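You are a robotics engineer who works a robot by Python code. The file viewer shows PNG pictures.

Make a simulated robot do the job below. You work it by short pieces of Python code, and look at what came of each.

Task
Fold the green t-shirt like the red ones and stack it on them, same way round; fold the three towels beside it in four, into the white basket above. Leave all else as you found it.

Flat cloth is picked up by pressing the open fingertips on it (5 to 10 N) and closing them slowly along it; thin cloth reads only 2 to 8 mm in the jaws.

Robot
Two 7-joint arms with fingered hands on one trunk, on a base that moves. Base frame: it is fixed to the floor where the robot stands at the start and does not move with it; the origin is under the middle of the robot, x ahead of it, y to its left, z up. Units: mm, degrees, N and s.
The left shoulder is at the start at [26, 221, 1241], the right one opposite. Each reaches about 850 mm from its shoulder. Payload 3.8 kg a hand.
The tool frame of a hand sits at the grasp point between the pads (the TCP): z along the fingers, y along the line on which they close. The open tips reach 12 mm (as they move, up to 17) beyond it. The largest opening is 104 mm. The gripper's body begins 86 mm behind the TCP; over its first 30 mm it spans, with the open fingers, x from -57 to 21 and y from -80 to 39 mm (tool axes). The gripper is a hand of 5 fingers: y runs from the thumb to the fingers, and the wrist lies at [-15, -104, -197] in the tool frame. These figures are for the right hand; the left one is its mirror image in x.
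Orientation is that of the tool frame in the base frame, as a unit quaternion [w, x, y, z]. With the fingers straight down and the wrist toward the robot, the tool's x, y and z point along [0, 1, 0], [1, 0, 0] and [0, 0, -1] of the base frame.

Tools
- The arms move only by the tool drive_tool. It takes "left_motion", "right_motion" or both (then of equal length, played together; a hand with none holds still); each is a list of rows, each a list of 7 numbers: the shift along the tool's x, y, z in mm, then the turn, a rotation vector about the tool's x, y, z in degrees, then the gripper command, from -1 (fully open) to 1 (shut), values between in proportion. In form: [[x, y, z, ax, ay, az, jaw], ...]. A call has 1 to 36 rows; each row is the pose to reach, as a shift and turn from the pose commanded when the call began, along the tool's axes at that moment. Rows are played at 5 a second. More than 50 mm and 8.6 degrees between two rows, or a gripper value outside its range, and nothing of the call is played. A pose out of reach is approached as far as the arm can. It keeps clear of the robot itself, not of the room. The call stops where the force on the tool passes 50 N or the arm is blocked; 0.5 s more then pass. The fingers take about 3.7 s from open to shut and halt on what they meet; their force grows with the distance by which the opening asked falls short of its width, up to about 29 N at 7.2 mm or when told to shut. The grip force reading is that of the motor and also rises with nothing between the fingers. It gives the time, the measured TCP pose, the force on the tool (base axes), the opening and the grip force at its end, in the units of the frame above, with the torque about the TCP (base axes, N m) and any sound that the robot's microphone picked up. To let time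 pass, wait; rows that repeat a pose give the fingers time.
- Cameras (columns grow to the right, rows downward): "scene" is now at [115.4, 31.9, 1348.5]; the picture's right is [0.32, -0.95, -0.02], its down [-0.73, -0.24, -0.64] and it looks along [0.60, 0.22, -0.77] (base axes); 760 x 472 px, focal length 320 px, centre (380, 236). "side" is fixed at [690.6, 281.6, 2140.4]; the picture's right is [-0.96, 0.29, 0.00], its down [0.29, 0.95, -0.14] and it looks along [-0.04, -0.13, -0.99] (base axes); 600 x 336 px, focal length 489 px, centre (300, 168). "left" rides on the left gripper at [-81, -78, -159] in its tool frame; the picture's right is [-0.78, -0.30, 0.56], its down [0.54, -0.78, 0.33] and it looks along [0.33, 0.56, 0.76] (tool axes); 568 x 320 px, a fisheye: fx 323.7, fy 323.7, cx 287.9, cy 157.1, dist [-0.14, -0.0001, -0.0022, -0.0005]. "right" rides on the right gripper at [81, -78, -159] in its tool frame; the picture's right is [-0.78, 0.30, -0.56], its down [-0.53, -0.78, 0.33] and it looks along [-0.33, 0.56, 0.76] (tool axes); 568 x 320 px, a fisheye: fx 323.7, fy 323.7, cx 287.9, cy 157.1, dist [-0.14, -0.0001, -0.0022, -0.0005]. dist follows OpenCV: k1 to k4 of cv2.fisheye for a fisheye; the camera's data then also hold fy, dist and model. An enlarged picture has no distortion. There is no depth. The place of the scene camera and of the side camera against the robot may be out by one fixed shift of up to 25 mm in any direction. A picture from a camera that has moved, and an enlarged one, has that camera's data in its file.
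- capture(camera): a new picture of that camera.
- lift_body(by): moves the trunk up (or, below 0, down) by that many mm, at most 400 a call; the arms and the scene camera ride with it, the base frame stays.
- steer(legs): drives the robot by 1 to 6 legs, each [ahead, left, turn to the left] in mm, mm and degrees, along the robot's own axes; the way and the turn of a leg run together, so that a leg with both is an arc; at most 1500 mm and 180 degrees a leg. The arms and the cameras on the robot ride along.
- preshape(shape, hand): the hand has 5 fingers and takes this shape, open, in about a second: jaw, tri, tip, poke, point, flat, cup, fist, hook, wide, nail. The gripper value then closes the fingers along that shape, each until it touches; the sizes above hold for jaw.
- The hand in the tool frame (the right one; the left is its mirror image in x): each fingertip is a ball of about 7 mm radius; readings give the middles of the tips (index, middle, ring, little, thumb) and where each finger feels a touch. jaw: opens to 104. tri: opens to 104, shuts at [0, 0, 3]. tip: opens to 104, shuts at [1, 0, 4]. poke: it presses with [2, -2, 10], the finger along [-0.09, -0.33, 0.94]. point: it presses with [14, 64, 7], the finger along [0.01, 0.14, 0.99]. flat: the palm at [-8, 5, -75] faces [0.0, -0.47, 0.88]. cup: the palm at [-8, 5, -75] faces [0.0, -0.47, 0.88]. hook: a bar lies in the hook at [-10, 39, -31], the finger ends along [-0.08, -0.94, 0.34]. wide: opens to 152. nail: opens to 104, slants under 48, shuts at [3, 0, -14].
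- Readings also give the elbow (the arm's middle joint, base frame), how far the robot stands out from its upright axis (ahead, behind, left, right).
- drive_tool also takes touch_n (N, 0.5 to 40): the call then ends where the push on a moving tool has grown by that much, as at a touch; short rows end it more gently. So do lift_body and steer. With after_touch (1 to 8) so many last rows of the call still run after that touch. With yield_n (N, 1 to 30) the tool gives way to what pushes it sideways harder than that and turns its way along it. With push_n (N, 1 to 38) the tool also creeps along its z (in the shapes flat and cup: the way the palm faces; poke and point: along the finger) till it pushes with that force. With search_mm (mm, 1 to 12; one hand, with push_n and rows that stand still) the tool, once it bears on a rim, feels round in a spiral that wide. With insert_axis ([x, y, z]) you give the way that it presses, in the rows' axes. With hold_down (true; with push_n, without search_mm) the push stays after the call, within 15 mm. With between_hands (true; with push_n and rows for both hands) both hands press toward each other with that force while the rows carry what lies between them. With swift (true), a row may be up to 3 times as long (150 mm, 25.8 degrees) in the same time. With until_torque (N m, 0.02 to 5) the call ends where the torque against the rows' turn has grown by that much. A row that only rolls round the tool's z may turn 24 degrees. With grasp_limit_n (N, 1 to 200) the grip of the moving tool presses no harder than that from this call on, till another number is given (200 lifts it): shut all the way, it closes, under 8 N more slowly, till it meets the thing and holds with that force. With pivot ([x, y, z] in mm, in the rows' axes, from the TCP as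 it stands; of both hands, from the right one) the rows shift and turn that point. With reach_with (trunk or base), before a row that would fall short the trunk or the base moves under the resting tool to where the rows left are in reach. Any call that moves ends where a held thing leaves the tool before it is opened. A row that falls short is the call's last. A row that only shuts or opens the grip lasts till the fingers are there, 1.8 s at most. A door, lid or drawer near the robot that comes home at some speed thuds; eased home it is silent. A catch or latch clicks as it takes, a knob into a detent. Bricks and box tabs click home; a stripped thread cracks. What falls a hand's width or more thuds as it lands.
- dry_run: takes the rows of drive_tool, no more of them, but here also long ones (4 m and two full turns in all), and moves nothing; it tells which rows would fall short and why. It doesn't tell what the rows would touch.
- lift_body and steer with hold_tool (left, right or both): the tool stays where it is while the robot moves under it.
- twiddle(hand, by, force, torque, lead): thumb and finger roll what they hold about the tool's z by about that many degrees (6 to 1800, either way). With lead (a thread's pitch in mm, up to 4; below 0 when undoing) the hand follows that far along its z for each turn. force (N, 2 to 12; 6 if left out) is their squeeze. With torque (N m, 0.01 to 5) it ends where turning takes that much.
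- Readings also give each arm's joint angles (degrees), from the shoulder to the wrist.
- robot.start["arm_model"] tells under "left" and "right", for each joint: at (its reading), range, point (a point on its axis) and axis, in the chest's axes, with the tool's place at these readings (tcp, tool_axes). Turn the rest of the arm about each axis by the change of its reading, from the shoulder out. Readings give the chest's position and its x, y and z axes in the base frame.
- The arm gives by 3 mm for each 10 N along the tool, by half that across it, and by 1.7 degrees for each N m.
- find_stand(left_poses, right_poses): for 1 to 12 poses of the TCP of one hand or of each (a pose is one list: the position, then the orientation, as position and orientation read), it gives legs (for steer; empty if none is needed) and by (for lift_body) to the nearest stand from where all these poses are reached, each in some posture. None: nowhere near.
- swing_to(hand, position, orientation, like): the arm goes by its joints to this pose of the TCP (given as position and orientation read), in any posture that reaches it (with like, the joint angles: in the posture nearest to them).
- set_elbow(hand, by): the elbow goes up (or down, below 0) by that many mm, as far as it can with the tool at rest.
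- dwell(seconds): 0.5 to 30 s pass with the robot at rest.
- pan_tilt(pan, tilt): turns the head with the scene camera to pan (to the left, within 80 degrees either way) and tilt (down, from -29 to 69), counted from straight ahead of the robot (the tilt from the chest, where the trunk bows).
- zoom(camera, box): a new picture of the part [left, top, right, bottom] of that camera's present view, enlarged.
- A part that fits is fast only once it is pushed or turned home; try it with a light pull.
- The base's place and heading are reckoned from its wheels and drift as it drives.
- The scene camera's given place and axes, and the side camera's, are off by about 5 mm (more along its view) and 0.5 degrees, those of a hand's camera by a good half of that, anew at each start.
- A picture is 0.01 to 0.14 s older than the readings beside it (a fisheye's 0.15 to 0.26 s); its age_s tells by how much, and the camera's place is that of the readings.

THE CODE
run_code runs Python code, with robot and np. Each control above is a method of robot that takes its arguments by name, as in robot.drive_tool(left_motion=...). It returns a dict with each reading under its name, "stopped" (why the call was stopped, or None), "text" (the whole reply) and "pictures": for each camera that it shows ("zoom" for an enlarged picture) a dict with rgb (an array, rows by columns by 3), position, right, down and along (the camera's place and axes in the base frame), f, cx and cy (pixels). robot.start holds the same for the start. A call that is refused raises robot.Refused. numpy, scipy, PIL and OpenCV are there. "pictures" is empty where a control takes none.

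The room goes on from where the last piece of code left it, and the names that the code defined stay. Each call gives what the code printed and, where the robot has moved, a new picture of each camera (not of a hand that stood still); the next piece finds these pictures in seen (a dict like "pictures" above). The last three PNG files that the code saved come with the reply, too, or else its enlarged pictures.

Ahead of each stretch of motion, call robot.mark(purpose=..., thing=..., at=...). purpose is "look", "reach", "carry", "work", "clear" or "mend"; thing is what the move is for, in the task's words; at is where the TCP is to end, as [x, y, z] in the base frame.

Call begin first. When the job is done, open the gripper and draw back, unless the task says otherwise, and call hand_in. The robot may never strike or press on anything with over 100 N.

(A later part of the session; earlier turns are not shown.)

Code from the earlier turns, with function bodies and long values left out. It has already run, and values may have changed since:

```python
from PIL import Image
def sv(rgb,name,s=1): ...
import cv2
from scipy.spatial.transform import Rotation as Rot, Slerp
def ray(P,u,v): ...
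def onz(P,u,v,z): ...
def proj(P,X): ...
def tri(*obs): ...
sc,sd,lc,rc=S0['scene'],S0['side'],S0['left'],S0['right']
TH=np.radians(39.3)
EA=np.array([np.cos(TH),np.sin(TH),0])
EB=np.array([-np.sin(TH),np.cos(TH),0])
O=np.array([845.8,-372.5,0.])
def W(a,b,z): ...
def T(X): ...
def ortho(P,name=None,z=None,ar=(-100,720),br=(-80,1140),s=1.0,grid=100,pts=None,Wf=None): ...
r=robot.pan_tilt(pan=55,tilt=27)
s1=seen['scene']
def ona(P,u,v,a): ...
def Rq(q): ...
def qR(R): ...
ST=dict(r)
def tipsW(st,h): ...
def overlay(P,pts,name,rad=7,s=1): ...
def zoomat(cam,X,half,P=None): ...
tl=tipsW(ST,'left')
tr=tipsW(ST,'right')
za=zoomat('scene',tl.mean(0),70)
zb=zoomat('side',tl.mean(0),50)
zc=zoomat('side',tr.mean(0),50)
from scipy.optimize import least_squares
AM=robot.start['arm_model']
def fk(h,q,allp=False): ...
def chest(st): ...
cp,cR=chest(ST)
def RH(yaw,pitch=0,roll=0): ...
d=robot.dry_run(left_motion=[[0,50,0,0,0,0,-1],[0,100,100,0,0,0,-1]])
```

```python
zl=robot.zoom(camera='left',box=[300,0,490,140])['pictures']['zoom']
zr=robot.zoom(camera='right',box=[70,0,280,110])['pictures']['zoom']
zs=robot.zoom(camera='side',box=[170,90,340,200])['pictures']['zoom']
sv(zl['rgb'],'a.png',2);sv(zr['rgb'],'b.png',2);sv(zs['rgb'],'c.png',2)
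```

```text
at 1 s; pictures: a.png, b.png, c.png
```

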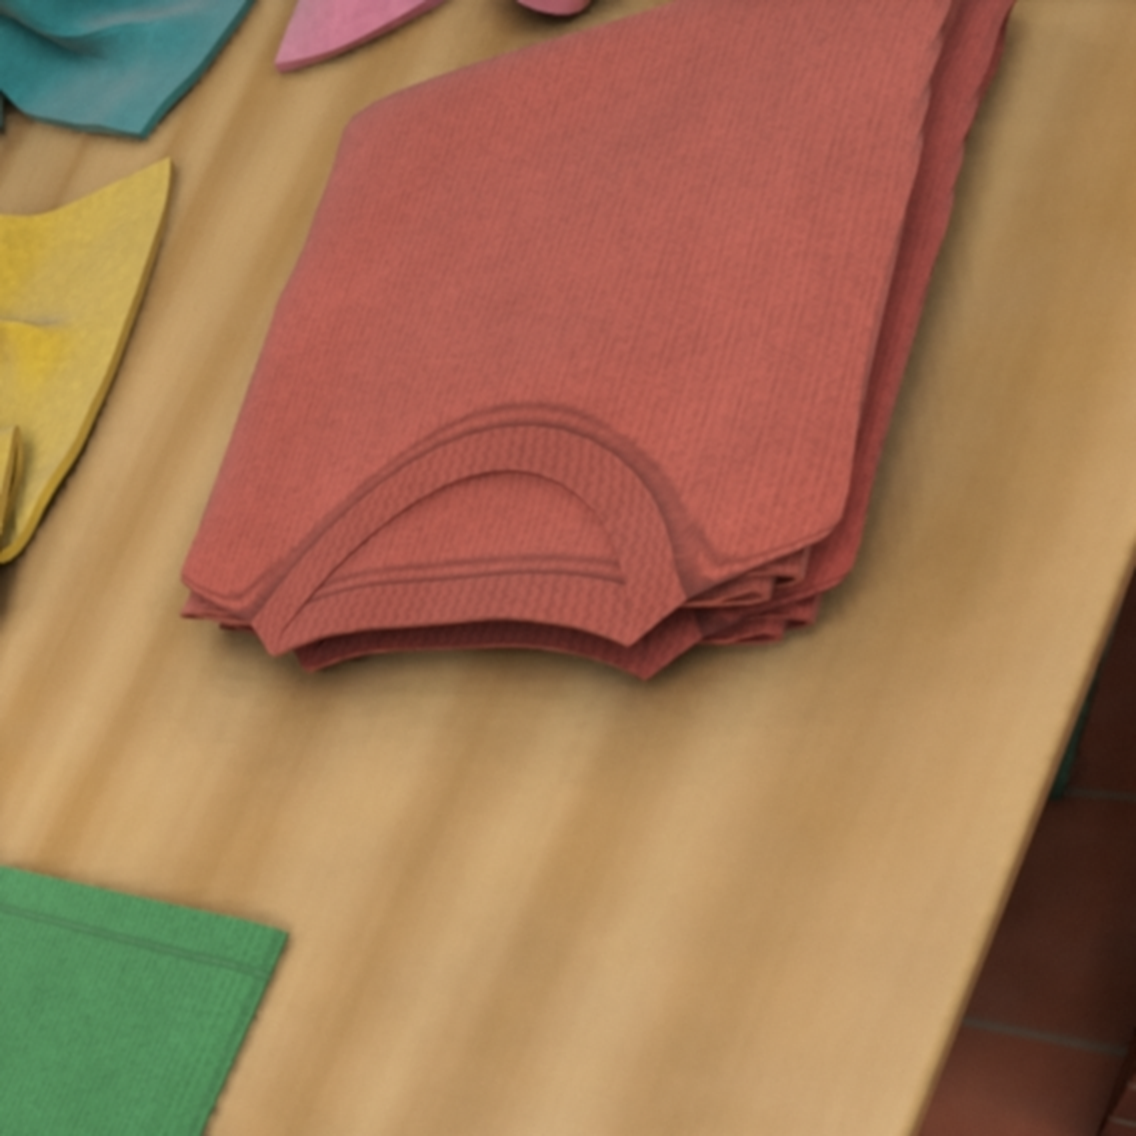

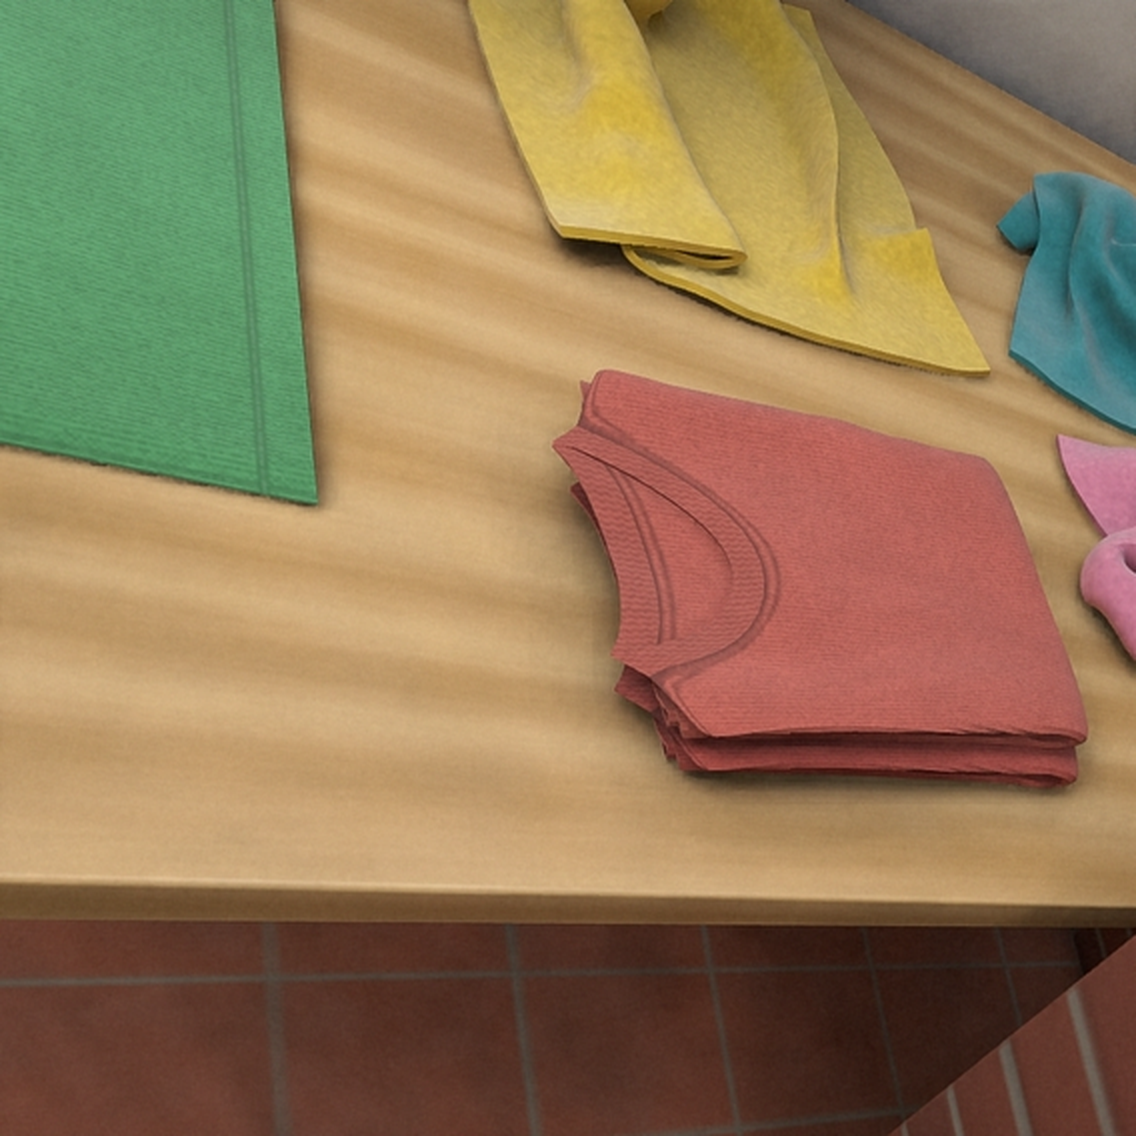

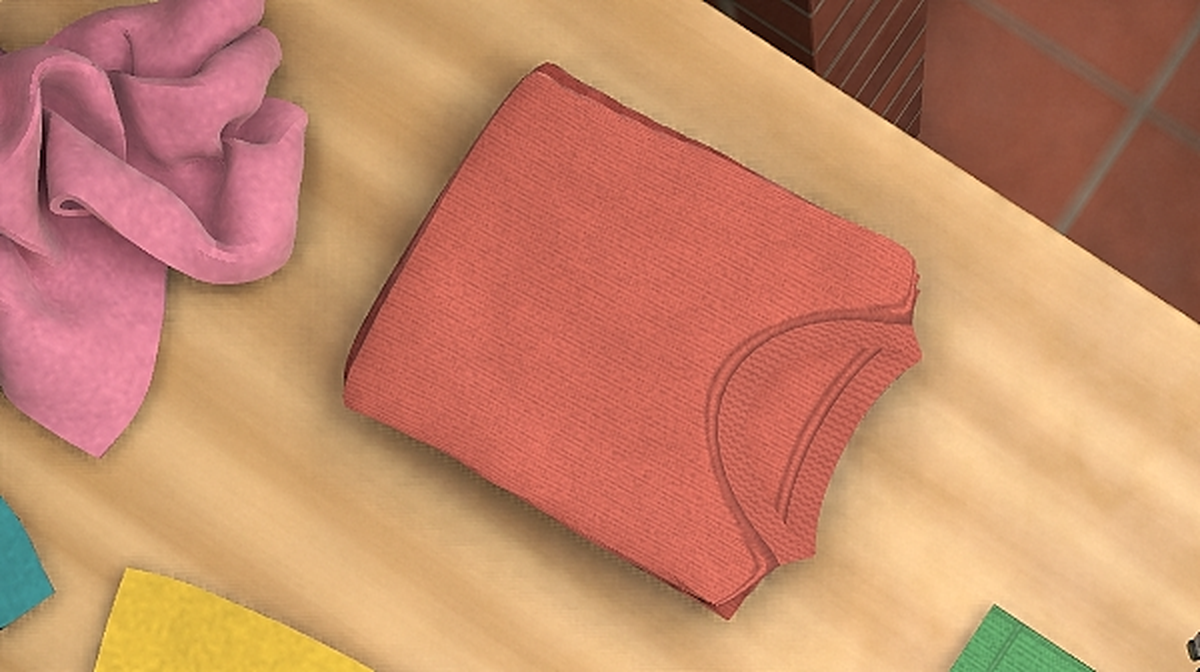

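```python
obs={ # name: {cam:(u,v)}
 'hem':{'zl':(288/2,932/2),'zr':(318/2,499/2),'zs':(994/2,604/2),'sc':(392,212.3),'s1':(595.3,404.3)},
 'ycorner':{'zl':(168/2,158/2),'zr':(990/2,370/2),'zs':(127/2,568/2),'sc':(472.3,135.8),'s1':(745,352)},
 'teal':{'zl':(143/2,135/2),'zr':(1009/2,349/2),'zs':(55/2,593/2)},
 'pink':{'zl':(277/2,64/2),'zr':(1058/2,435/2),'zs':(99/2,457/2)},
 'collarF':{'zl':(275/2,655/2),'zr':(553/2,444/2),'zs':(815/2,557/2)},
 'collarN':{'zl':(630/2,645/2),'zr':(612/2,655/2),'zs':(921/2,358/2)},
 'redFR':{'zl':(348/2,122/2),'zr':(987/2,459/2),'zs':(346/2,400/2)},
 'redFL':{'zl':(183/2,578/2),'zr':(597/2,372/2),'zs':(712/2,603/2)},
 'redNL':{'zl':(838/2,528/2),'zr':(708/2,735/2),'zs':(910/2,255/2)},
 'redNR':{'zr':(1086/2,738/2),'zs':(538/2,72/2)},
}
cams={'zl':zl,'zr':zr,'zs':zs,'sc':sc,'s1':s1,'za':za,'zb':zb,'zc':zc}
grp={'zl':0,'zr':1,'zs':2,'zb':2,'zc':2,'sc':3,'s1':3,'za':3}
fixed=[('za',tl[4],(268,442)),('za',tl[0],(520,250)),('zb',tl[0],(229,97)),('zb',tl[3],(281,212)),('zc',tr[0],(256,195)),('zc',tr[4],(546,96))]
def corr(P,dpos,drot,local=None):
    Q=dict(P); C=np.array([P['right'],P['down'],P['along']]).T
    C2=C@Rot.from_rotvec(np.radians(drot)).as_matrix()
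    Q['position']=np.array(P['position'])+dpos+(0 if local is None else C@local)
    Q['right'],Q['down'],Q['along']=C2.T; return Q
names=list(obs)
def unpack(x):
    sh=x[:3]; c=x[3:27].reshape(4,6); X=x[27:].reshape(-1,3); return sh,c,X
def res(x):
    sh,c,X=unpack(x); out=[]
    CC={k:corr(P,sh if grp[k]>=2 else np.zeros(3),c[grp[k],3:],c[grp[k],:3]) for k,P in cams.items()}
    for n,Xi in zip(names,X):
        for k,uv in obs[n].items():
            s=(3 if n.startswith('red') else 0.8)*(0.7 if k in('sc','s1') else 1)
            out+=list((proj(CC[k],Xi)-uv)/s)
    for k,Xi,uv in fixed: out+=list((proj(CC[k],Xi)-uv)/7)
    out+=list(sh/14)
    for g in range(4): out+=list(c[g,:3]/(3.5 if g<2 else 3.5))+list(c[g,3:]/(0.3 if g<2 else 0.35))
    out+=[(X[0,2]-X[1,2])/1.5,(X[0,2]-X[2,2])/2]
    return np.array(out)
X0=[tri(*[(cams[k],*uv) for k,uv in obs[n].items()])[0] for n in names]
sol=least_squares(res,np.r_[np.zeros(27),np.ravel(X0)])
SH,CG,X=unpack(sol.x); print(sol.cost,SH); print(np.round(CG,2).tolist())
for n,Xi in zip(names,X): print(n,T(Xi))
```

```text
11.081006788903135 [ 2.8  8.8 -5.9]
[[-0.62, 0.77, -4.64, 0.15, -0.11, -0.19], [-0.77, 1.07, -2.49, -0.14, 0.0, 0.11], [-0.14, 0.67, 0.15, -0.28, -0.05, 0.0], [-2.53, 0.63, -2.84, -0.17, -0.04, 0.17]]
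hem [173.9 586.5 802.6]
ycorner [375.5 254.7 802.9]
teal [401.9 233.6 801.1]
pink [341.3 214.4 801.4]
collarF [202.1 509.2 828.3]
collarN [103.2 500.  828. ]
redFR [261.2 300.9 833.9]
redFL [244.4 486.2 832.9]
redNL [ 67.  470.7 834.1]
redNR [ 90.2 285.9 833.8]
at 1 s; pictures: none, as the robot has not moved
```

```python
CAL={'left':(np.zeros(3),CG[0,3:].copy(),CG[0,:3].copy()),'right':(np.zeros(3),CG[1,3:].copy(),CG[1,:3].copy()),'side':(SH.copy(),CG[2,3:].copy(),CG[2,:3].copy()),'scene':(SH.copy(),CG[3,3:].copy(),CG[3,:3].copy())}
def fix(P,cam): return corr(P,*CAL[cam])
def cap(cam): return fix(robot.capture(camera=cam)['pictures'][cam],cam)
def zm(cam,box): return fix(robot.zoom(camera=cam,box=[float(x) for x in box])['pictures']['zoom'],cam)
ZT=800
sdf=fix(sd,'side')
def tcorner(box):
    z=zm('side',box); return z
c1=zm('side',[160,20,210,48]);c2=zm('side',[470,225,520,253]);c3=zm('side',[20,212,70,240])
sv(np.vstack([c1['rgb'],c2['rgb'],c3['rgb']]),'a.png')
RedW={n:Xi for n,Xi in zip(names,X)}
```

```text
at 1 s; pictures: a.png
```

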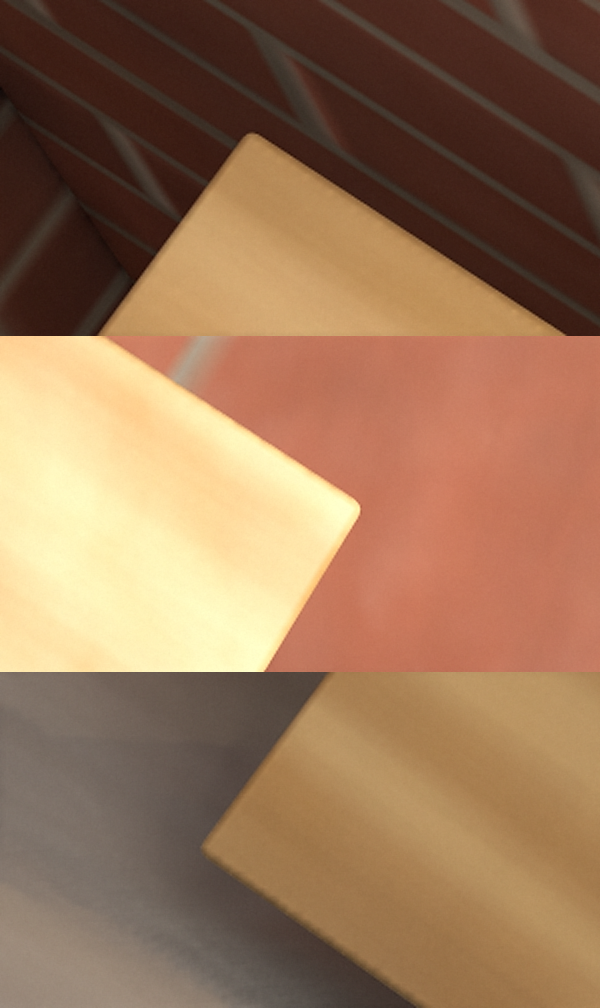

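```python
nr=onz(c1,250,128,ZT);nl=onz(c2,364,505-336,ZT);fr=onz(c3,199,851-672,ZT)
print(nr,nl,fr,np.degrees(np.arctan2(*(fr-nr)[1::-1])), np.degrees(np.arctan2(*(nl-nr)[1::-1]))-90, np.linalg.norm(fr-nr),np.linalg.norm(nl-nr))
def setT(o,th):
    global O,TH,EA,EB
    O=np.array([o[0],o[1],0.]);TH=th;EA=np.array([np.cos(TH),np.sin(TH),0]); EB=np.array([-np.sin(TH),np.cos(TH),0])
setT(nr,np.arctan2(*(nl-nr)[1::-1])-np.pi/2)
O0,TH0=O.copy(),TH
for n in RedW: print(n,T(RedW[n]))
print('robot',T([-1.8,0.7,0]),np.degrees(TH))
s1f=fix(s1,'scene'); scf=fix(sc,'scene')
print('shelf R',T(tri((s1f,755.5,196),(sdf,153,213))[0]),'L',ona(s1f,476,190.5,424),ona(s1f,476,181,424))
print('basket',T(tri((s1f,748,160),(sdf,149,227))[0]),T(tri((s1f,684,134),(sdf,76,326))[0]),ona(s1f,487,151,435))
print('pillar',T(onz(scf,469,369,0)),T(onz(scf,486,402,0)))
ortho(zm('side',[240,180,480,336]),'a.png',z=802,ar=(0,520),br=(540,1080),s=2,grid=50);
ortho(s1f,'b.png',z=802,ar=(0,660),br=(540,1080),s=1.5,grid=50);
```

```text
[ 852.2 -358.   800. ] [182.9 463.7 800. ] [1371.8   65.1  800. ] 39.15162784292514 39.16025306044813 670.1207293856919 1059.7983686943192
hem [158.3 579.7 802.6]
ycorner [360.8 248.4 802.9]
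teal [387.3 227.4 801.1]
pink [326.7 208.  801.4]
collarF [186.8 502.5 828.3]
collarN [ 87.9 493.1 828. ]
redFR [246.3 294.3 833.9]
redFL [229.2 479.6 832.9]
redNL [ 51.8 463.7 834.1]
redNR [ 75.5 278.9 833.8]
robot [-435.6  817.4    0. ] 39.160253060448134
shelf R [ 421.   329.9 1128.8] L [ 424.   827.7 1110. ] [ 424.   829.8 1132.6]
basket [ 438.7  356.2 1190.6] [ 663.5  353.3 1190.7] [ 435.   813.  1197.9]
pillar [-55.8 323.9   0. ] [-184.1  325.8    0. ]
at 1 s; pictures: a.png, b.png
```

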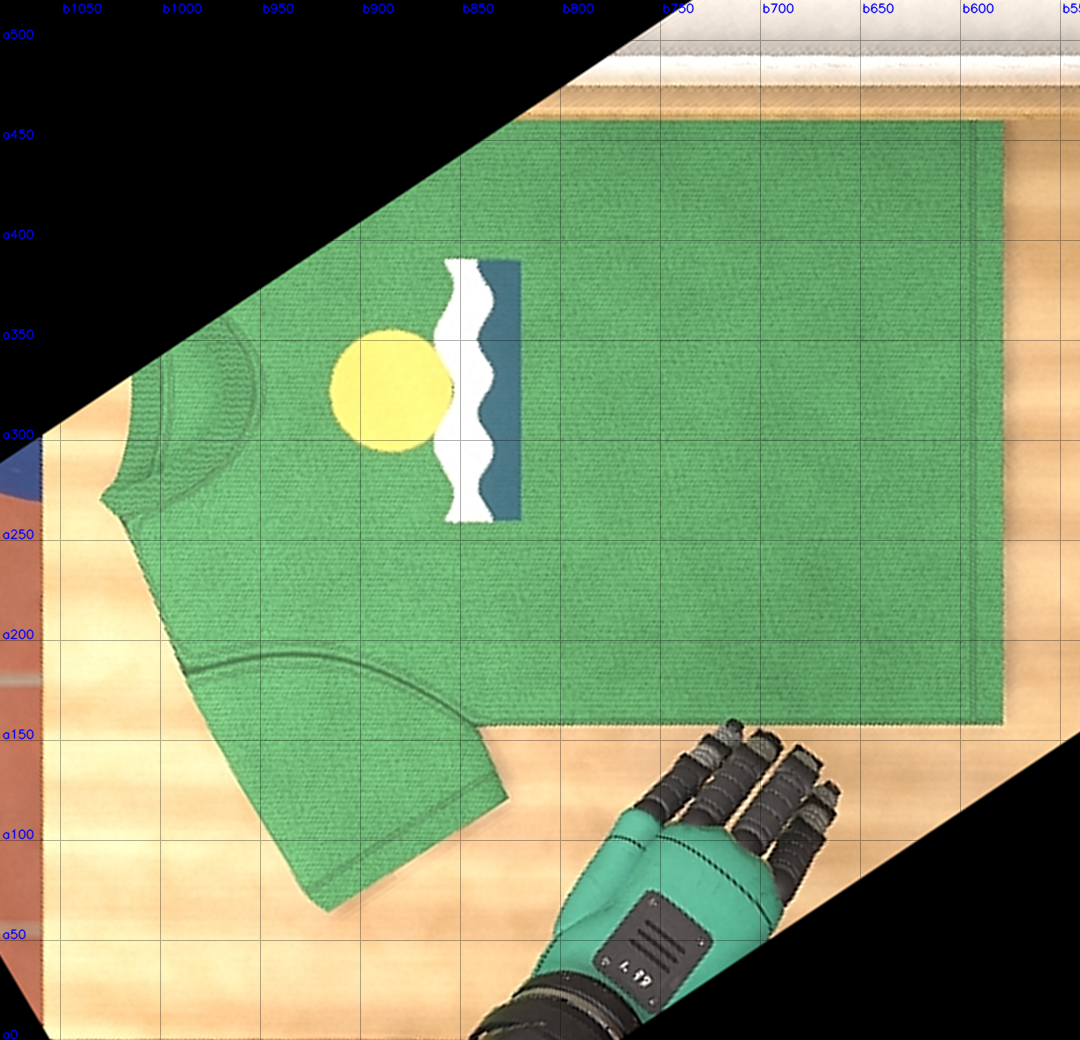

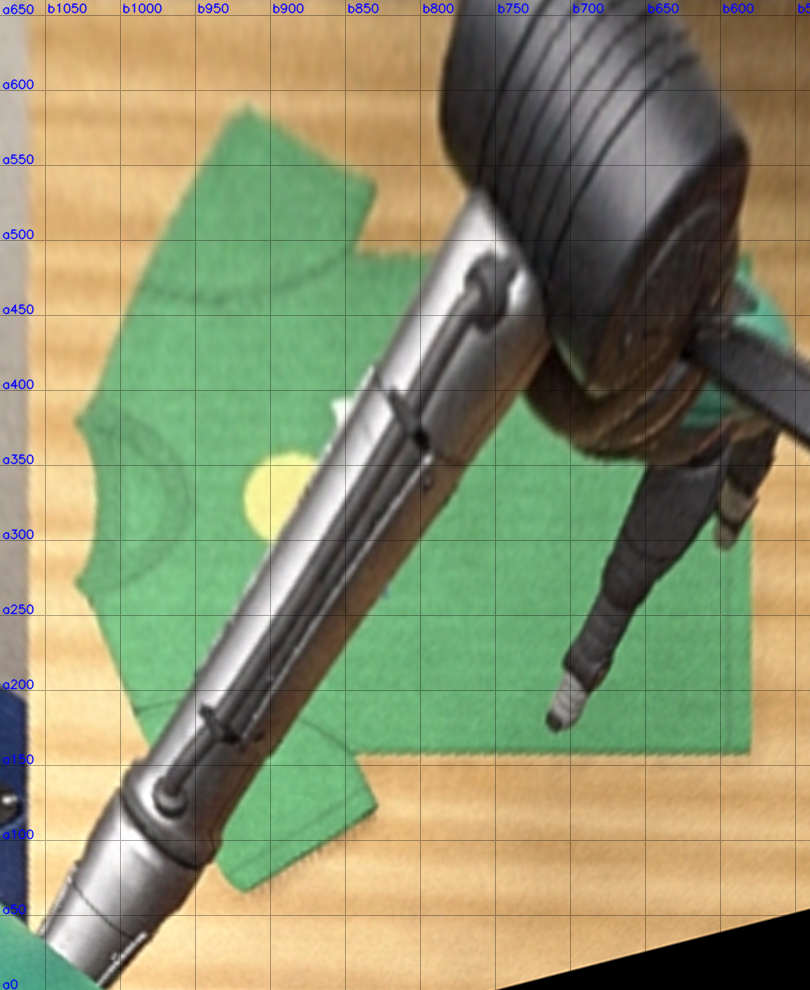

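```python
def stand_chest(a,b,head,z=1242.9,pitch=3.15,fw=-12.):
    Rz=Rot.from_euler('z',np.degrees(TH)+head,degrees=True).as_matrix()
    return W(a,b,z)+Rz@np.array([fw,0,0]), Rz@Rot.from_euler('y',pitch,degrees=True).as_matrix()
def ik(h,P,R,ch,q0=None,w=0.02):
    cp,cR=ch; Pl=cR.T@(P-cp); Rl=cR.T@R
    rg=np.array(AM[h]['range']); mid=rg.mean(1); hw=(rg[:,1]-rg[:,0])/2
    q0=np.array(q0 if q0 is not None else [15,25,-5,110,15,-85,15],float)
    def f(q):
        p,r=fk(h,q)
        return np.r_[(p-Pl),3*np.degrees(Rot.from_matrix(r@Rl.T).as_rotvec()),w*0.2*(q-q0),w*30*((q-mid)/hw)**5]
    s=least_squares(f,np.clip(q0,rg[:,0]+1,rg[:,1]-1),bounds=(rg[:,0],rg[:,1]))
    e=f(s.x); _,_,pts=fk(h,s.x,True)
    return s.x,np.linalg.norm(e[:3]),np.linalg.norm(e[3:6])/3,cp+pts@cR.T
def chk(h,poses,ch,q=None):
    for p in poses:
        q,ep,er,pts=ik(h,W(*p[:3]),RH(*p[3:]),ch,q)
        print(h[0],p,'err %.0f %.0f'%(ep,er),np.round(q).astype(int),'elb',np.round(T(pts[3])).astype(int),'wr',np.round(T(pts[5])).astype(int))
ch=stand_chest(-330,792,0)
chk('left',[(234,985,812,0,0),(270,985,1000,0,15),(80,985,820,0,30),(270,985,812,0,0),(100,985,990,0,10),(280,985,825,0,-25)],ch)
chk('right',[(234,600,812,0,0),(270,600,1000,0,15),(80,600,820,0,30),(270,600,812,0,0),(100,600,990,0,10),(280,600,825,0,-25)],ch)
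```

```text
l (234, 985, 812, 0, 0) err 0 0 [ 21  15 -17  87   9 -65  18] elb [-188 1081  979] wr [ 129 1000 1009]
l (270, 985, 1000, 0, 15) err 0 0 [ 30  19 -16 104  10 -75  20] elb [-152 1100 1004] wr [ 118 1000 1164]
l (80, 985, 820, 0, 30) err 0 0 [-29   9  -7 121 -21 -23  28] elb [-431 1058  981] wr [-109 1000  939]
l (270, 985, 812, 0, 0) err 0 0 [ 27   9 -13  77   6 -62  11] elb [-159 1052  988] wr [ 165 1000 1009]
l (100, 985, 990, 0, 10) err 0 0 [  3  21  -8 139   8 -89  21] elb [-273 1115  967] wr [ -37 1000 1166]
l (280, 985, 825, 0, -25) err 0 0 [ 54   6 -18  40  16 -77   7] elb [ -57 1032 1080] wr [ 269 1000 1048]
r (234, 600, 812, 0, 0) err 0 0 [ 21  15 -17  87   9 -65  18] elb [-188  503  979] wr [ 130  585 1009]
r (270, 600, 1000, 0, 15) err 0 0 [ 30  19 -16 104  10 -75  20] elb [-152  484 1004] wr [ 118  585 1163]
r (80, 600, 820, 0, 30) err 0 0 [-29   9  -7 121 -21 -23  28] elb [-430  527  981] wr [-109  585  939]
r (270, 600, 812, 0, 0) err 0 0 [ 27   9 -13  77   6 -62  12] elb [-159  533  988] wr [ 166  585 1009]
r (100, 600, 990, 0, 10) err 0 0 [  3  21  -9 139   8 -89  21] elb [-273  470  967] wr [ -37  585 1166]
r (280, 600, 825, 0, -25) err 0 0 [ 54   6 -18  40  16 -77   8] elb [ -57  552 1080] wr [ 269  585 1048]
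at 1 s; pictures: none, as the robot has not moved
```

```python
ch0=chest(ST)
def ik_el(h,P,R,ch,q0,ez):
    cp,cR=ch; Pl=cR.T@(P-cp); Rl=cR.T@R; rg=np.array(AM[h]['range'])
    def f(q):
        p,r,pts=fk(h,q,True)
        return np.r_[(p-Pl),3*np.degrees(Rot.from_matrix(r@Rl.T).as_rotvec()),0.05*((cp+cR@pts[3])[2]-ez)]
    s=least_squares(f,q0,bounds=(rg[:,0],rg[:,1])); _,_,pts=fk(h,s.x,True)
    return s.x,np.abs(f(s.x)[:6]).max(),cp+pts@cR.T
for ez in (1060,1030,1000,980,960):
    q,e,pts=ik_el('right',np.array(ST['right_position']),Rq(ST['right_orientation']),ch0,ST['right_joint angles'],ez); print(ez,np.round(q),round(e,1),pts[3])
```

```text
1060 [  38.   39.  -37.  135.   31. -105.   53.] 0.0 [ 182.5 -391.  1060. ]
1030 [  32.   32.  -31.  135.   24. -109.   46.] 0.0 [ 173.5 -362.  1030. ]
1000 [  27.   22.  -25.  135.   15. -112.   36.] 0.0 [ 160.9 -320.4 1000. ]
980 [  23.   13.  -21.  135.    7. -114.   27.] 0.0 [ 148.  -277.1  980. ]
960 [  17.   -4.  -16.  135.  -10. -114.    9.] 0.0 [ 123.5 -193.1  965.6]
at 1 s; pictures: none, as the robot has not moved
```

```python
def upd(r,show=True):
    global ST
    ST={k:v for k,v in r.items() if k!='pictures'}
    if show:
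        print('t',ST['clock'],'stopped:',ST.get('stopped'))
        for h in ('left','right'):
            R=Rq(ST[h+'_orientation']); F=np.array(ST[h+'_force'])
            print(' ',h[0],'T',T(ST[h+'_position']),'ypr',ypr(R),'F',np.array([F@EA,F@EB,F[2]]),'w',ST[h+'_width'],'g',ST[h+'_grasp_force'],'q',np.round(ST[h+'_joint angles']).astype(int),'elb',np.round(T(ST[h+'_elbow'])).astype(int))
        ex=[l for l in r['text'].split('\n') if not l.startswith(('clock','left_p','left_o','left_f','left_m','left_w','left_g','left_s','left_j','left_e','right_p','right_o','right_f','right_m','right_w','right_g','right_s','right_j','right_e','trunk travel','robot x','stands out','chest','head pan'))]
        if ex: print('  ',ex)
    return r
def ypr(R):
    M=Rot.from_euler('z',-np.degrees(TH),degrees=True).as_matrix()@R@np.array([[0,1,0],[1,0,0],[0,0,-1.]])
    z,x,y=Rot.from_matrix(M).as_euler('ZXY',degrees=True); return np.array([z,-y,x])
robot.mark(purpose='reach',thing='green t-shirt',at=list(W(135,665,1037)))
upd(robot.set_elbow(hand='right',by=-85))
r=upd(robot.steer(legs=[[105,10,39.4]]))
r=upd(robot.pan_tilt(pan=0,tilt=48))
print(ST['robot x, y, heading'],T(ST['robot x, y, heading']),ST['stands out'],ST['chest position'])
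```

```text
t 2.6 stopped: None
  l T [ 98.8 702.7 963.5] ypr [-39.   -0.3   0. ] F [0. 0. 0.] w 103.7 g 0.1 q [ 16  23  -4 119  19 -92  14] elb [-135 1004  985]
  r T [-195.   460.7 1037.3] ypr [-38.8  -0.2   0.5] F [-0.1  0.5  0.2] w 103.7 g 0.1 q [  29   26  -27  136   19 -111   41] elb [-519  448 1012]
t 5.0 stopped: None
  l T [ 144.7 1051.4  964. ] ypr [ 1.4 -0.3  0. ] F [-0.2  0.2  0. ] w 103.7 g 0.0 q [ 16  23  -4 119  19 -92  14] elb [-229 1129  985]
  r T [  79.1  677.  1037.7] ypr [ 1.7 -0.   0.4] F [-0.2  0.   0. ] w 103.7 g 0.0 q [  29   26  -27  135   19 -111   41] elb [-158  457 1012]
t 6.7 stopped: None
  l T [ 145.4 1051.5  963.7] ypr [ 1.4 -0.3  0. ] F [-0.2  0.1  0.1] w 103.7 g 0.2 q [ 16  23  -4 119  19 -92  14] elb [-229 1129  985]
  r T [  79.5  677.1 1037.5] ypr [ 1.6 -0.2  0.4] F [ 0.2 -0.1  0. ] w 103.7 g 0.0 q [  29   26  -27  135   19 -111   41] elb [-158  457 1012]
[87.9, 47.7, 40.4] [-336.4  797.2   40.4] [560.0, 380.0, 400.0, 410.0] [83.2, 36.0, 1242.7]
at 7 s; pictures: scene, right, left, side
```

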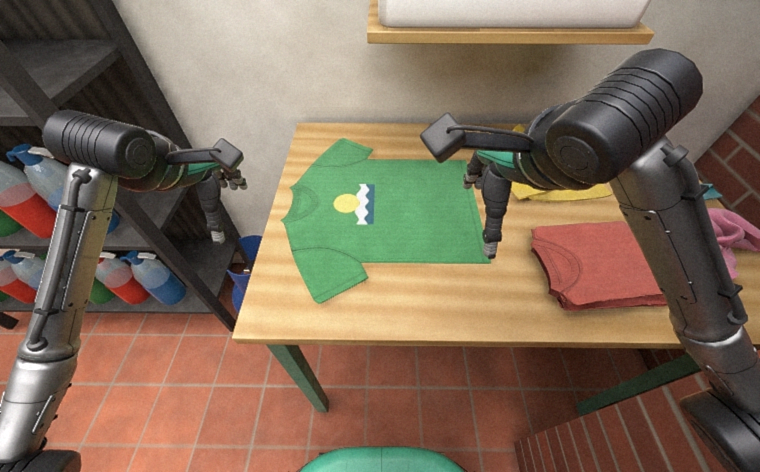

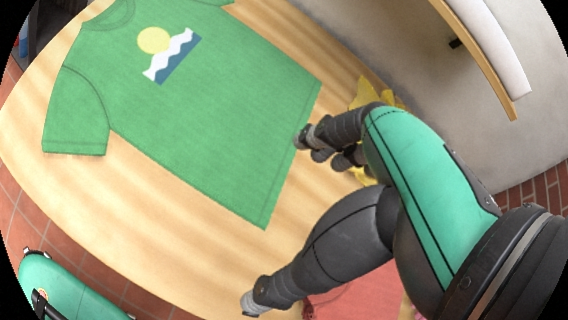

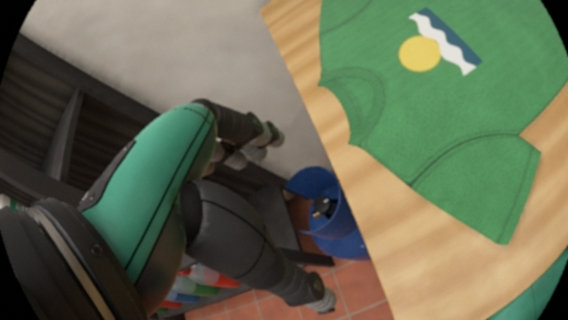

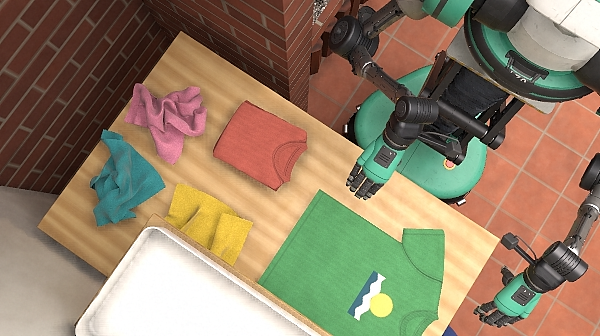

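```python
KP=[(158.3,579),(64,917),(121,826),(271,1030),(379,1030),(260,820),(391,820),(491,579),(157.5,842.5)]
print(seen['side']['position'],seen['side']['right'])
ims=[ortho(fix(seen[c],c),None,z=802,ar=(-20,620),br=(520,1080),s=1.2,grid=0,pts=KP) for c in ('left','right','scene','side')]
sv(np.vstack([np.hstack(ims[:2]),np.hstack(ims[2:])]),'a.png')
```

```text
[ 690.7  281.5 2140.4] [-1.   0.3  0. ]
at 7 s; pictures: a.png
```

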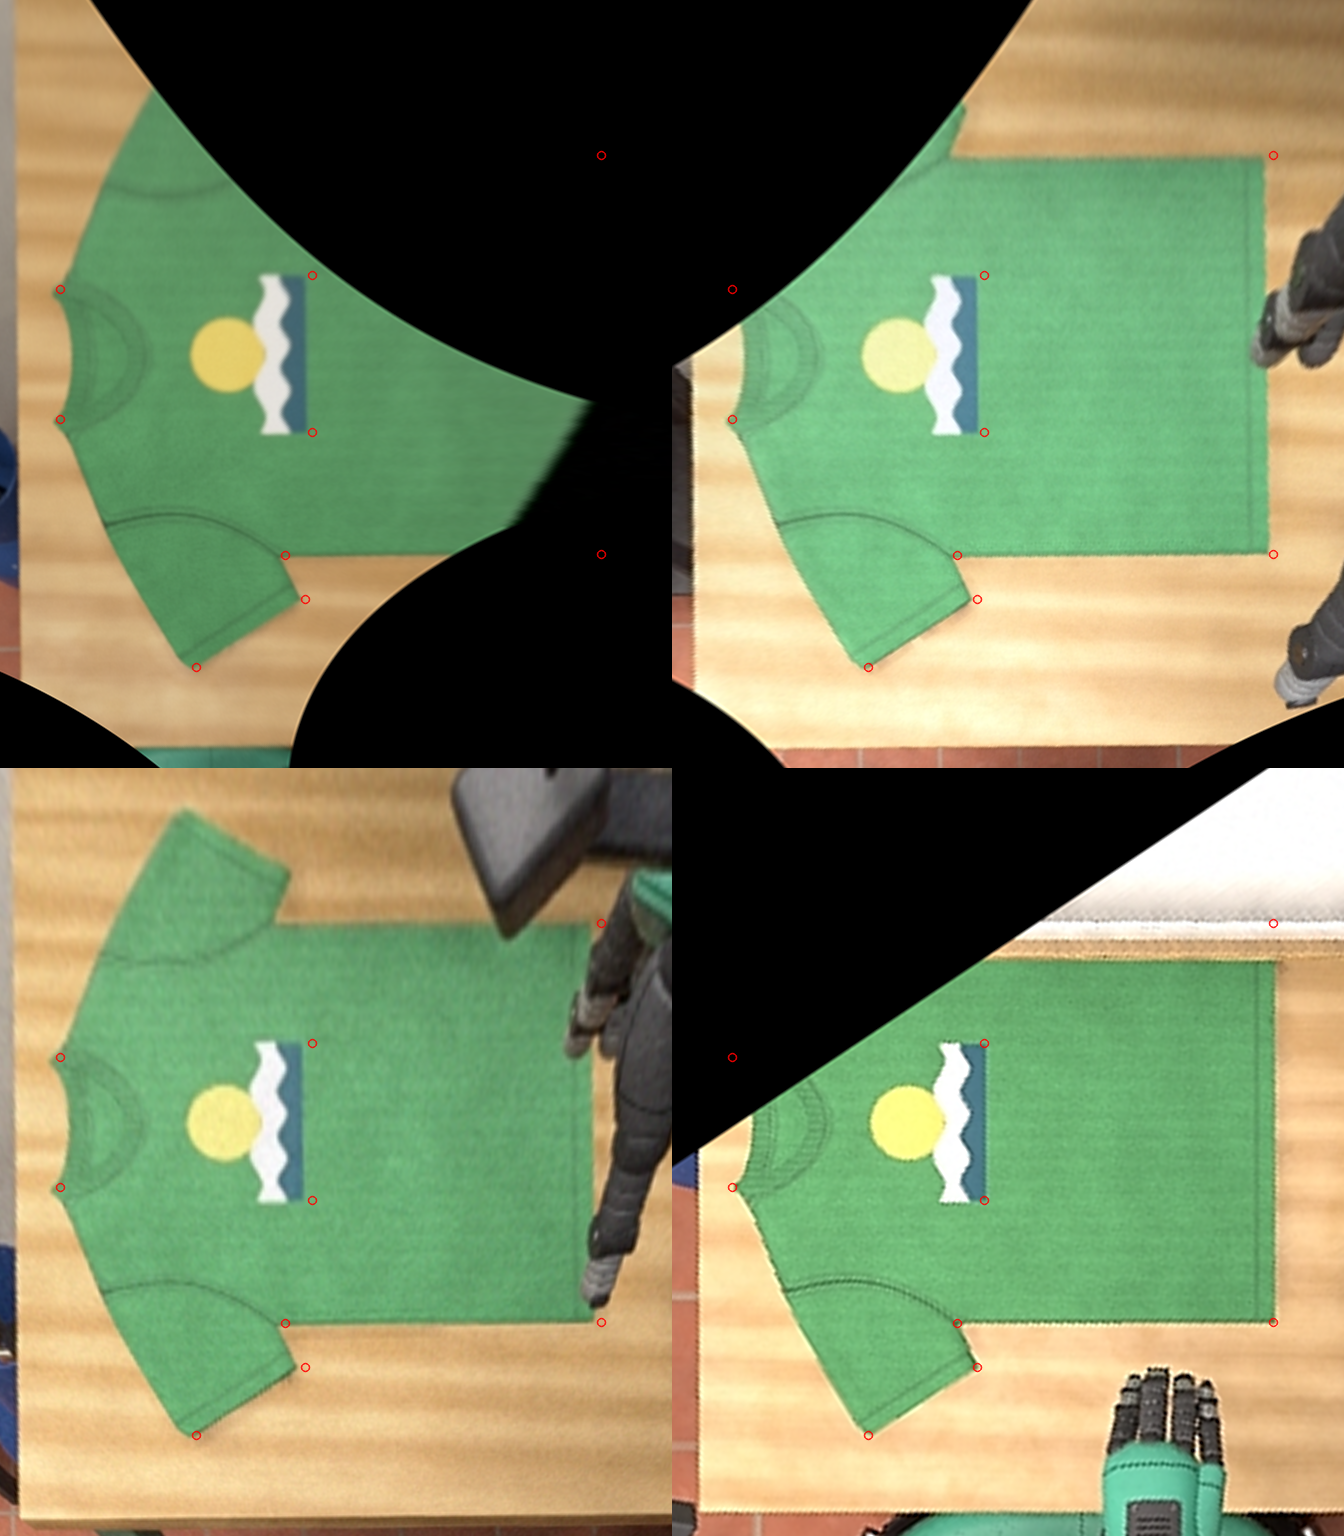

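```python
from scipy.interpolate import PchipInterpolator
setT(O+5*EB,TH)
CAL['scene']=(CAL['scene'][0]-2.5*EB,)+CAL['scene'][1:]
def fix(P,cam):
    Q=corr(P,*CAL[cam])
    if cam=='side':
        Rz=Rot.from_euler('z',TH-TH0).as_matrix()
        Q['position']=O+Rz@(Q['position']-O0)
        for k in ('right','down','along'): Q[k]=Rz@Q[k]
    return Q
JAW={'left':-1.,'right':-1.}
def g_of(w): return float(np.clip(1-w/52.,-1,1))
def cmdpose(h):
    P=np.array(ST[h+'_position'],float); R=Rq(ST[h+'_orientation']); F=np.array(ST[h+'_force'],float)
    if np.linalg.norm(F)>2:
        Fl=R.T@F; P=P-R@(Fl*np.array([.15,.15,.3]))
    return P,R
def cur(h):
    P,R=cmdpose(h); return np.r_[T(P),ypr(R),52*(1-JAW[h])]
def plan(left=None,right=None,step=30,astep=6,n=None,ease=True,hold=0):
    # waypoints: (a,b,z,yaw,pitch,roll,opening); None keeps the previous value
    paths={}
    for h,wp in (('left',left),('right',right)):
        if wp is None: continue
        pts=[cur(h)]
        for w in wp:
            w=list(w)+[None]*(7-len(w)); pts.append(np.array([p if x is None else x for x,p in zip(w,pts[-1])],float))
        paths[h]=np.array(pts)
    m=len(next(iter(paths.values()))); assert all(len(p)==m for p in paths.values())
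    d=np.max([np.maximum(np.linalg.norm(np.diff(p[:,:3],axis=0),axis=1)/step,np.linalg.norm(np.diff(p[:,3:6],axis=0),axis=1)/astep) for p in paths.values()],axis=0)
    d=np.maximum(d,0.3); s=np.r_[0,np.cumsum(d)]
    N=n or int(np.ceil(s[-1]+(1.5 if ease else 0)))
    v=np.ones(N)
    if ease and N>=4: v[0]=.5; v[-1]=.35; v[-2]=.75
    u=np.cumsum(v)/v.sum()*s[-1]
    return {h:np.vstack([PchipInterpolator(s,p)(u)]+[p[-1:]]*hold) for h,p in paths.items()}
def rows_of(h,tr):
    P0,R0=cmdpose(h); out=[]
    for p in tr:
        out.append([float(x) for x in np.r_[R0.T@(W(*p[:3])-P0),np.degrees(Rot.from_matrix(R0.T@RH(*p[3:6])).as_rotvec()),g_of(p[6])]])
    return out
def dry(pl):
    d=robot.dry_run(**{h+'_motion':rows_of(h,tr) for h,tr in pl.items()}); t=d['text']
    print('dry:',len(next(iter(pl.values()))),'rows;',' | '.join(l for l in t.split('\n') if 'fingertips' not in l)); return 'every row is in reach' in t
def run(pl,show=True,**kw):
    r=robot.drive_tool(**{h+'_motion':rows_of(h,tr) for h,tr in pl.items()},**kw)
    for h,tr in pl.items(): JAW[h]=g_of(tr[-1][6])
    return upd(r,show)
def go(left=None,right=None,step=30,astep=6,n=None,ease=True,hold=0,show=True,**kw):
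    pl=plan(left,right,step,astep,n,ease,hold)
    if not dry(pl): raise RuntimeError('not in reach')
    return run(pl,show,**kw)
def tipsT(h): return np.array([T(x) for x in tipsW(ST,h)])
def mark(purpose,thing,p): robot.mark(purpose=purpose,thing=thing,at=[float(x) for x in W(*p[:3])])
mark('reach','green t-shirt',(234,983,812))
r=go(left=[(222,990,885,0,0,0,62),(234,983,828,0,0,0,60)],right=[(218,608,895,0,0,0,62),(234,600,828,0,0,0,60)],step=32)
for h in ('left','right'): print(ST[h+'_fingertips']); print(tipsT(h))
```

```text
dry: 11 rows; every row is in reach
t 9.8 stopped: None
  l T [233.6 983.6 828. ] ypr [-0.1 -0.1 -0. ] F [0.  0.2 0.4] w 59.7 g 0.1 q [ 23  14 -17  87   9 -67  15] elb [-188 1072  982]
  r T [234.3 599.7 828. ] ypr [0.3 0.  0.3] F [-0.2  0.2 -0.1] w 60.2 g 0.0 q [ 26  25 -27  89  16 -65  28] elb [-173  456 1002]
   ["left joints allow a turn about the tool's z of: [100.0, -110.0]", "right joints allow a turn about the tool's z of: [110.0, -100.0]"]
[[-5.9, 37.4, 4.3], [10.9, 37.1, 4.5], [26.9, 37.5, 0.4], [42.4, 40.0, -12.7], [-0.1, -38.0, 2.4]]
[[ 270.9  977.6  823.6]
 [ 270.7  994.4  823.4]
 [ 271.1 1010.4  827.5]
 [ 273.7 1025.9  840.6]
 [ 195.6  983.5  825.7]]
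[[6.2, 36.3, 4.0], [-11.1, 37.0, 3.9], [-26.7, 38.6, -0.2], [-43.4, 40.5, -11.9], [0.5, -38.3, 2.3]]
[[270.6 606.1 824. ]
 [271.4 588.8 824.1]
 [273.  573.1 828.1]
 [275.  556.4 839.7]
 [196.  600.  825.7]]
at 10 s; pictures: scene, right, left, side
```

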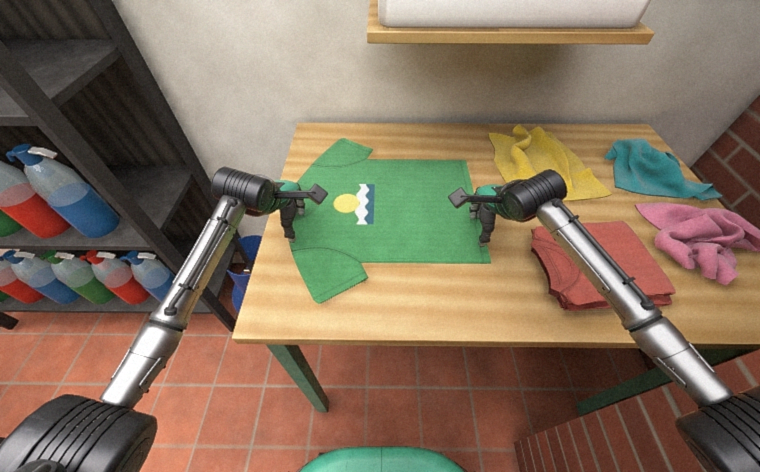

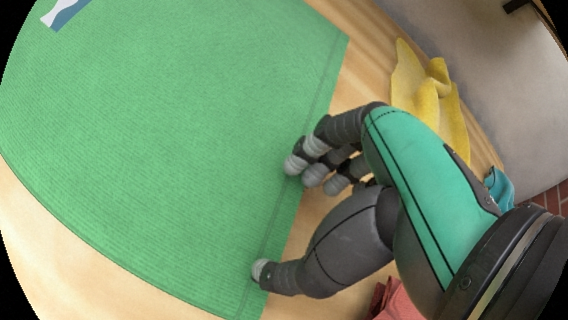

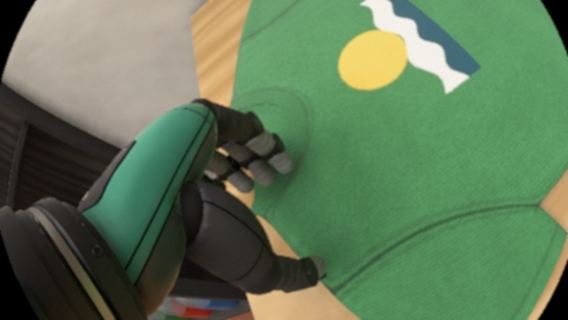

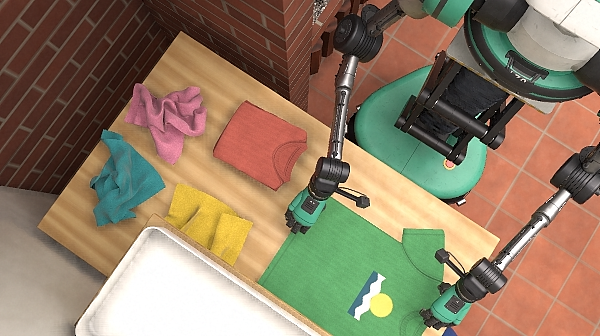

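```python
r=go(left=[(234,981,817,0,1.5,0,60)],right=[(234,600,817,0,1.5,0,60)],n=2,show=False)
def press_close(hands,F=7,nhold=4,nclose=12,wend=0,tail=2,**kw):
    pl={}
    for h in hands:
        c=cur(h); w0=c[6]; tr=[]
        for i in range(nhold+nclose+tail):
            p=c.copy(); p[6]=w0+(wend-w0)*np.clip((i-nhold+1)/max(nclose,1),0,1); tr.append(p)
        pl[h]=np.array(tr)
    return run(pl,push_n=F,**kw)
r=press_close(('left','right'),nhold=5)
for h in ('left','right'): print(tipsT(h))
print(r['text'])
def handzoom(h,name=None,half=75):
    P=robot.capture(camera=h)['pictures'][h]; u,v=proj(P,ST[h+'_position'])
    z=zm(h,[u-half,v-half,u+half,v+half])
    if name: sv(z['rgb'],name)
    return z
def both(name='h.png',half=75): sv(np.hstack([handzoom('left',half=half)['rgb'],handzoom('right',half=half)['rgb']]),name)
both()
```

```text
dry: 2 rows; every row is in reach
t 18.7 stopped: None
  l T [235.  979.8 810.8] ypr [-0.1  2.3 -0.2] F [-1.  -1.5  7.2] w 7.3 g 29.0 q [ 22  13 -17  85   8 -61  16] elb [-196 1069  979]
  r T [234.4 599.9 814.1] ypr [-0.3  2.1 -0.1] F [ 0.4 -0.5  8.3] w 5.4 g 29.3 q [ 24  25 -28  88  13 -61  30] elb [-180  458  997]
   ["left joints allow a turn about the tool's z of: [90.0, -100.0]", "right joints allow a turn about the tool's z of: [110.0, -100.0]"]
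[[ 246.5  974.4  807.9]
 [ 246.2  991.1  807.4]
 [ 242.5 1008.   811.3]
 [ 244.2 1023.2  822. ]
 [ 230.7  980.1  809.5]]
[[245.1 606.5 809.9]
 [244.5 590.  811.1]
 [240.4 572.5 813.7]
 [241.3 558.  826.3]
 [232.1 601.2 814.7]]
clock: 18.7
left_position: [412.5, 554.0, 810.8]
left_orientation: [0.01, 0.43, 0.902, 0.017]
left_force: [0.2, -1.8, 7.2]
left_mean force: [0.29, 0.29, 6.36]
left_moment: [0.04, -0.1, -0.02]
left_width: 7.3
left_grasp_force: 29.0
left_shape: jaw
left_fingertips: [[-5.4, 11.4, 3.4], [11.3, 11.0, 3.8], [28.2, 7.4, -0.3], [43.4, 9.5, -11.0], [0.3, -4.4, 1.1]]
left_joint angles: [21.8, 13.2, -17.2, 85.0, 7.8, -61.3, 16.1]
left_elbow: [21.9, 351.0, 978.9]
right_position: [651.9, 259.0, 814.1]
right_orientation: [0.009, 0.432, 0.902, 0.016]
right_force: [0.6, -0.1, 8.3]
right_mean force: [0.28, 0.47, 6.54]
right_moment: [0.01, -0.07, -0.04]
right_width: 5.4
right_grasp_force: 29.3
right_shape: jaw
right_fingertips: [[6.7, 10.5, 4.6], [-9.8, 10.1, 3.4], [-27.3, 6.2, 0.7], [-41.9, 7.6, -11.8], [1.3, -2.2, -0.7]]
right_joint angles: [23.9, 24.8, -27.6, 88.2, 12.7, -61.4, 29.5]
right_elbow: [420.1, -112.2, 997.0]
left joints allow a turn about the tool's z of: [90.0, -100.0]
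right joints allow a turn about the tool's z of: [110.0, -100.0]
trunk travel left (down, up): [-314.0, 142.0]
robot x, y, heading: [87.9, 47.6, 40.4]
stands out: [630.0, 380.0, 350.0, 410.0]
chest position: [82.1, 34.5, 1242.8]
chest axes: [[0.7597, 0.6481, -0.0533], [-0.649, 0.7608, 0.0001], [0.0406, 0.0345, 0.9986]]
head pan, tilt: [-0.1, 48.0]
at 19 s; pictures: scene, right, left, side, h.png
```

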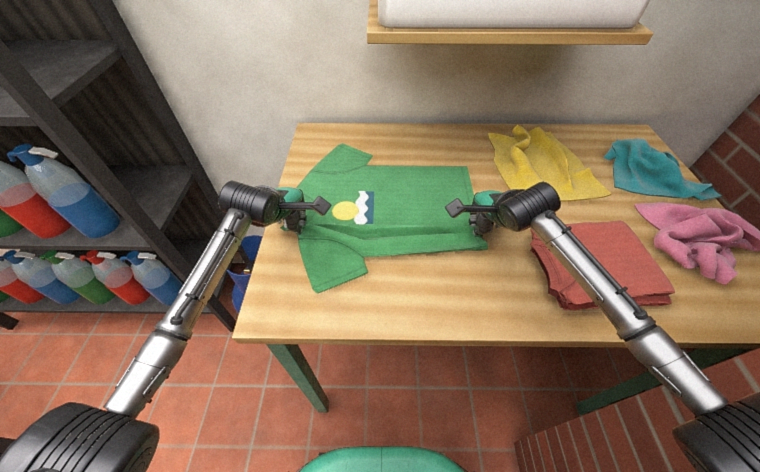

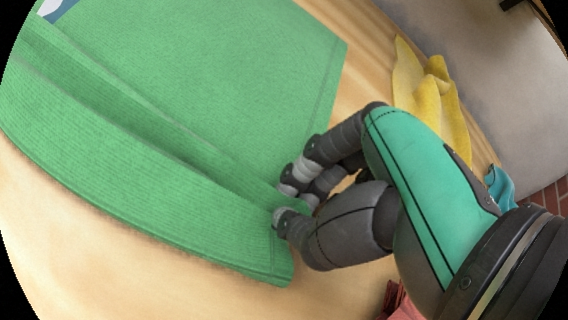

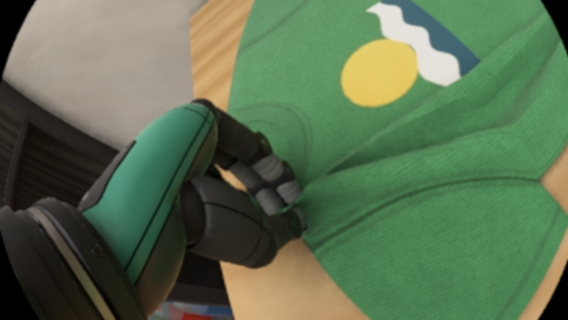

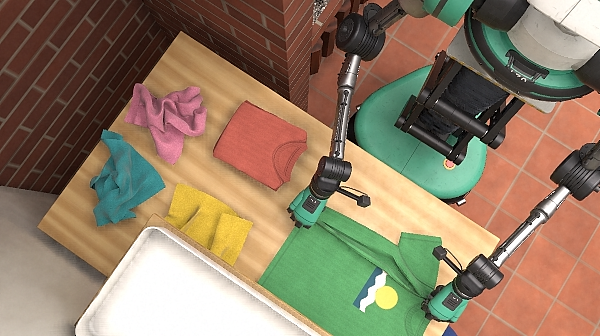

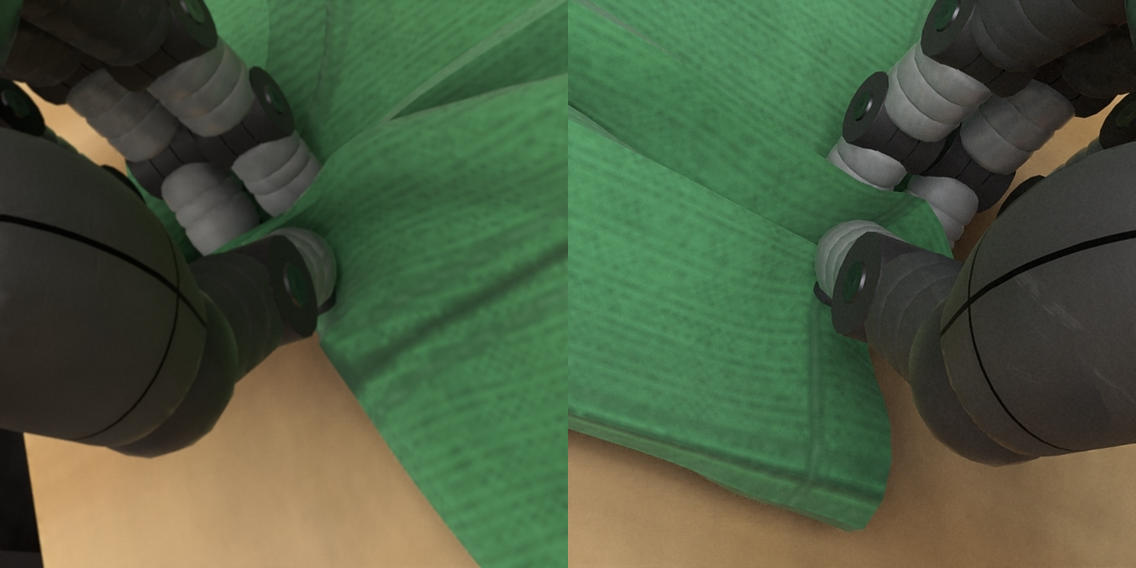

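```python
z=zm('scene',[270,130,530,300]); sv(z['rgb'],'a.png',1.5)
ortho(zm('side',[240,180,480,336]),'b.png',z=802,ar=(0,520),br=(540,1080),s=2,grid=50);
```

```text
at 19 s; pictures: a.png, b.png
```

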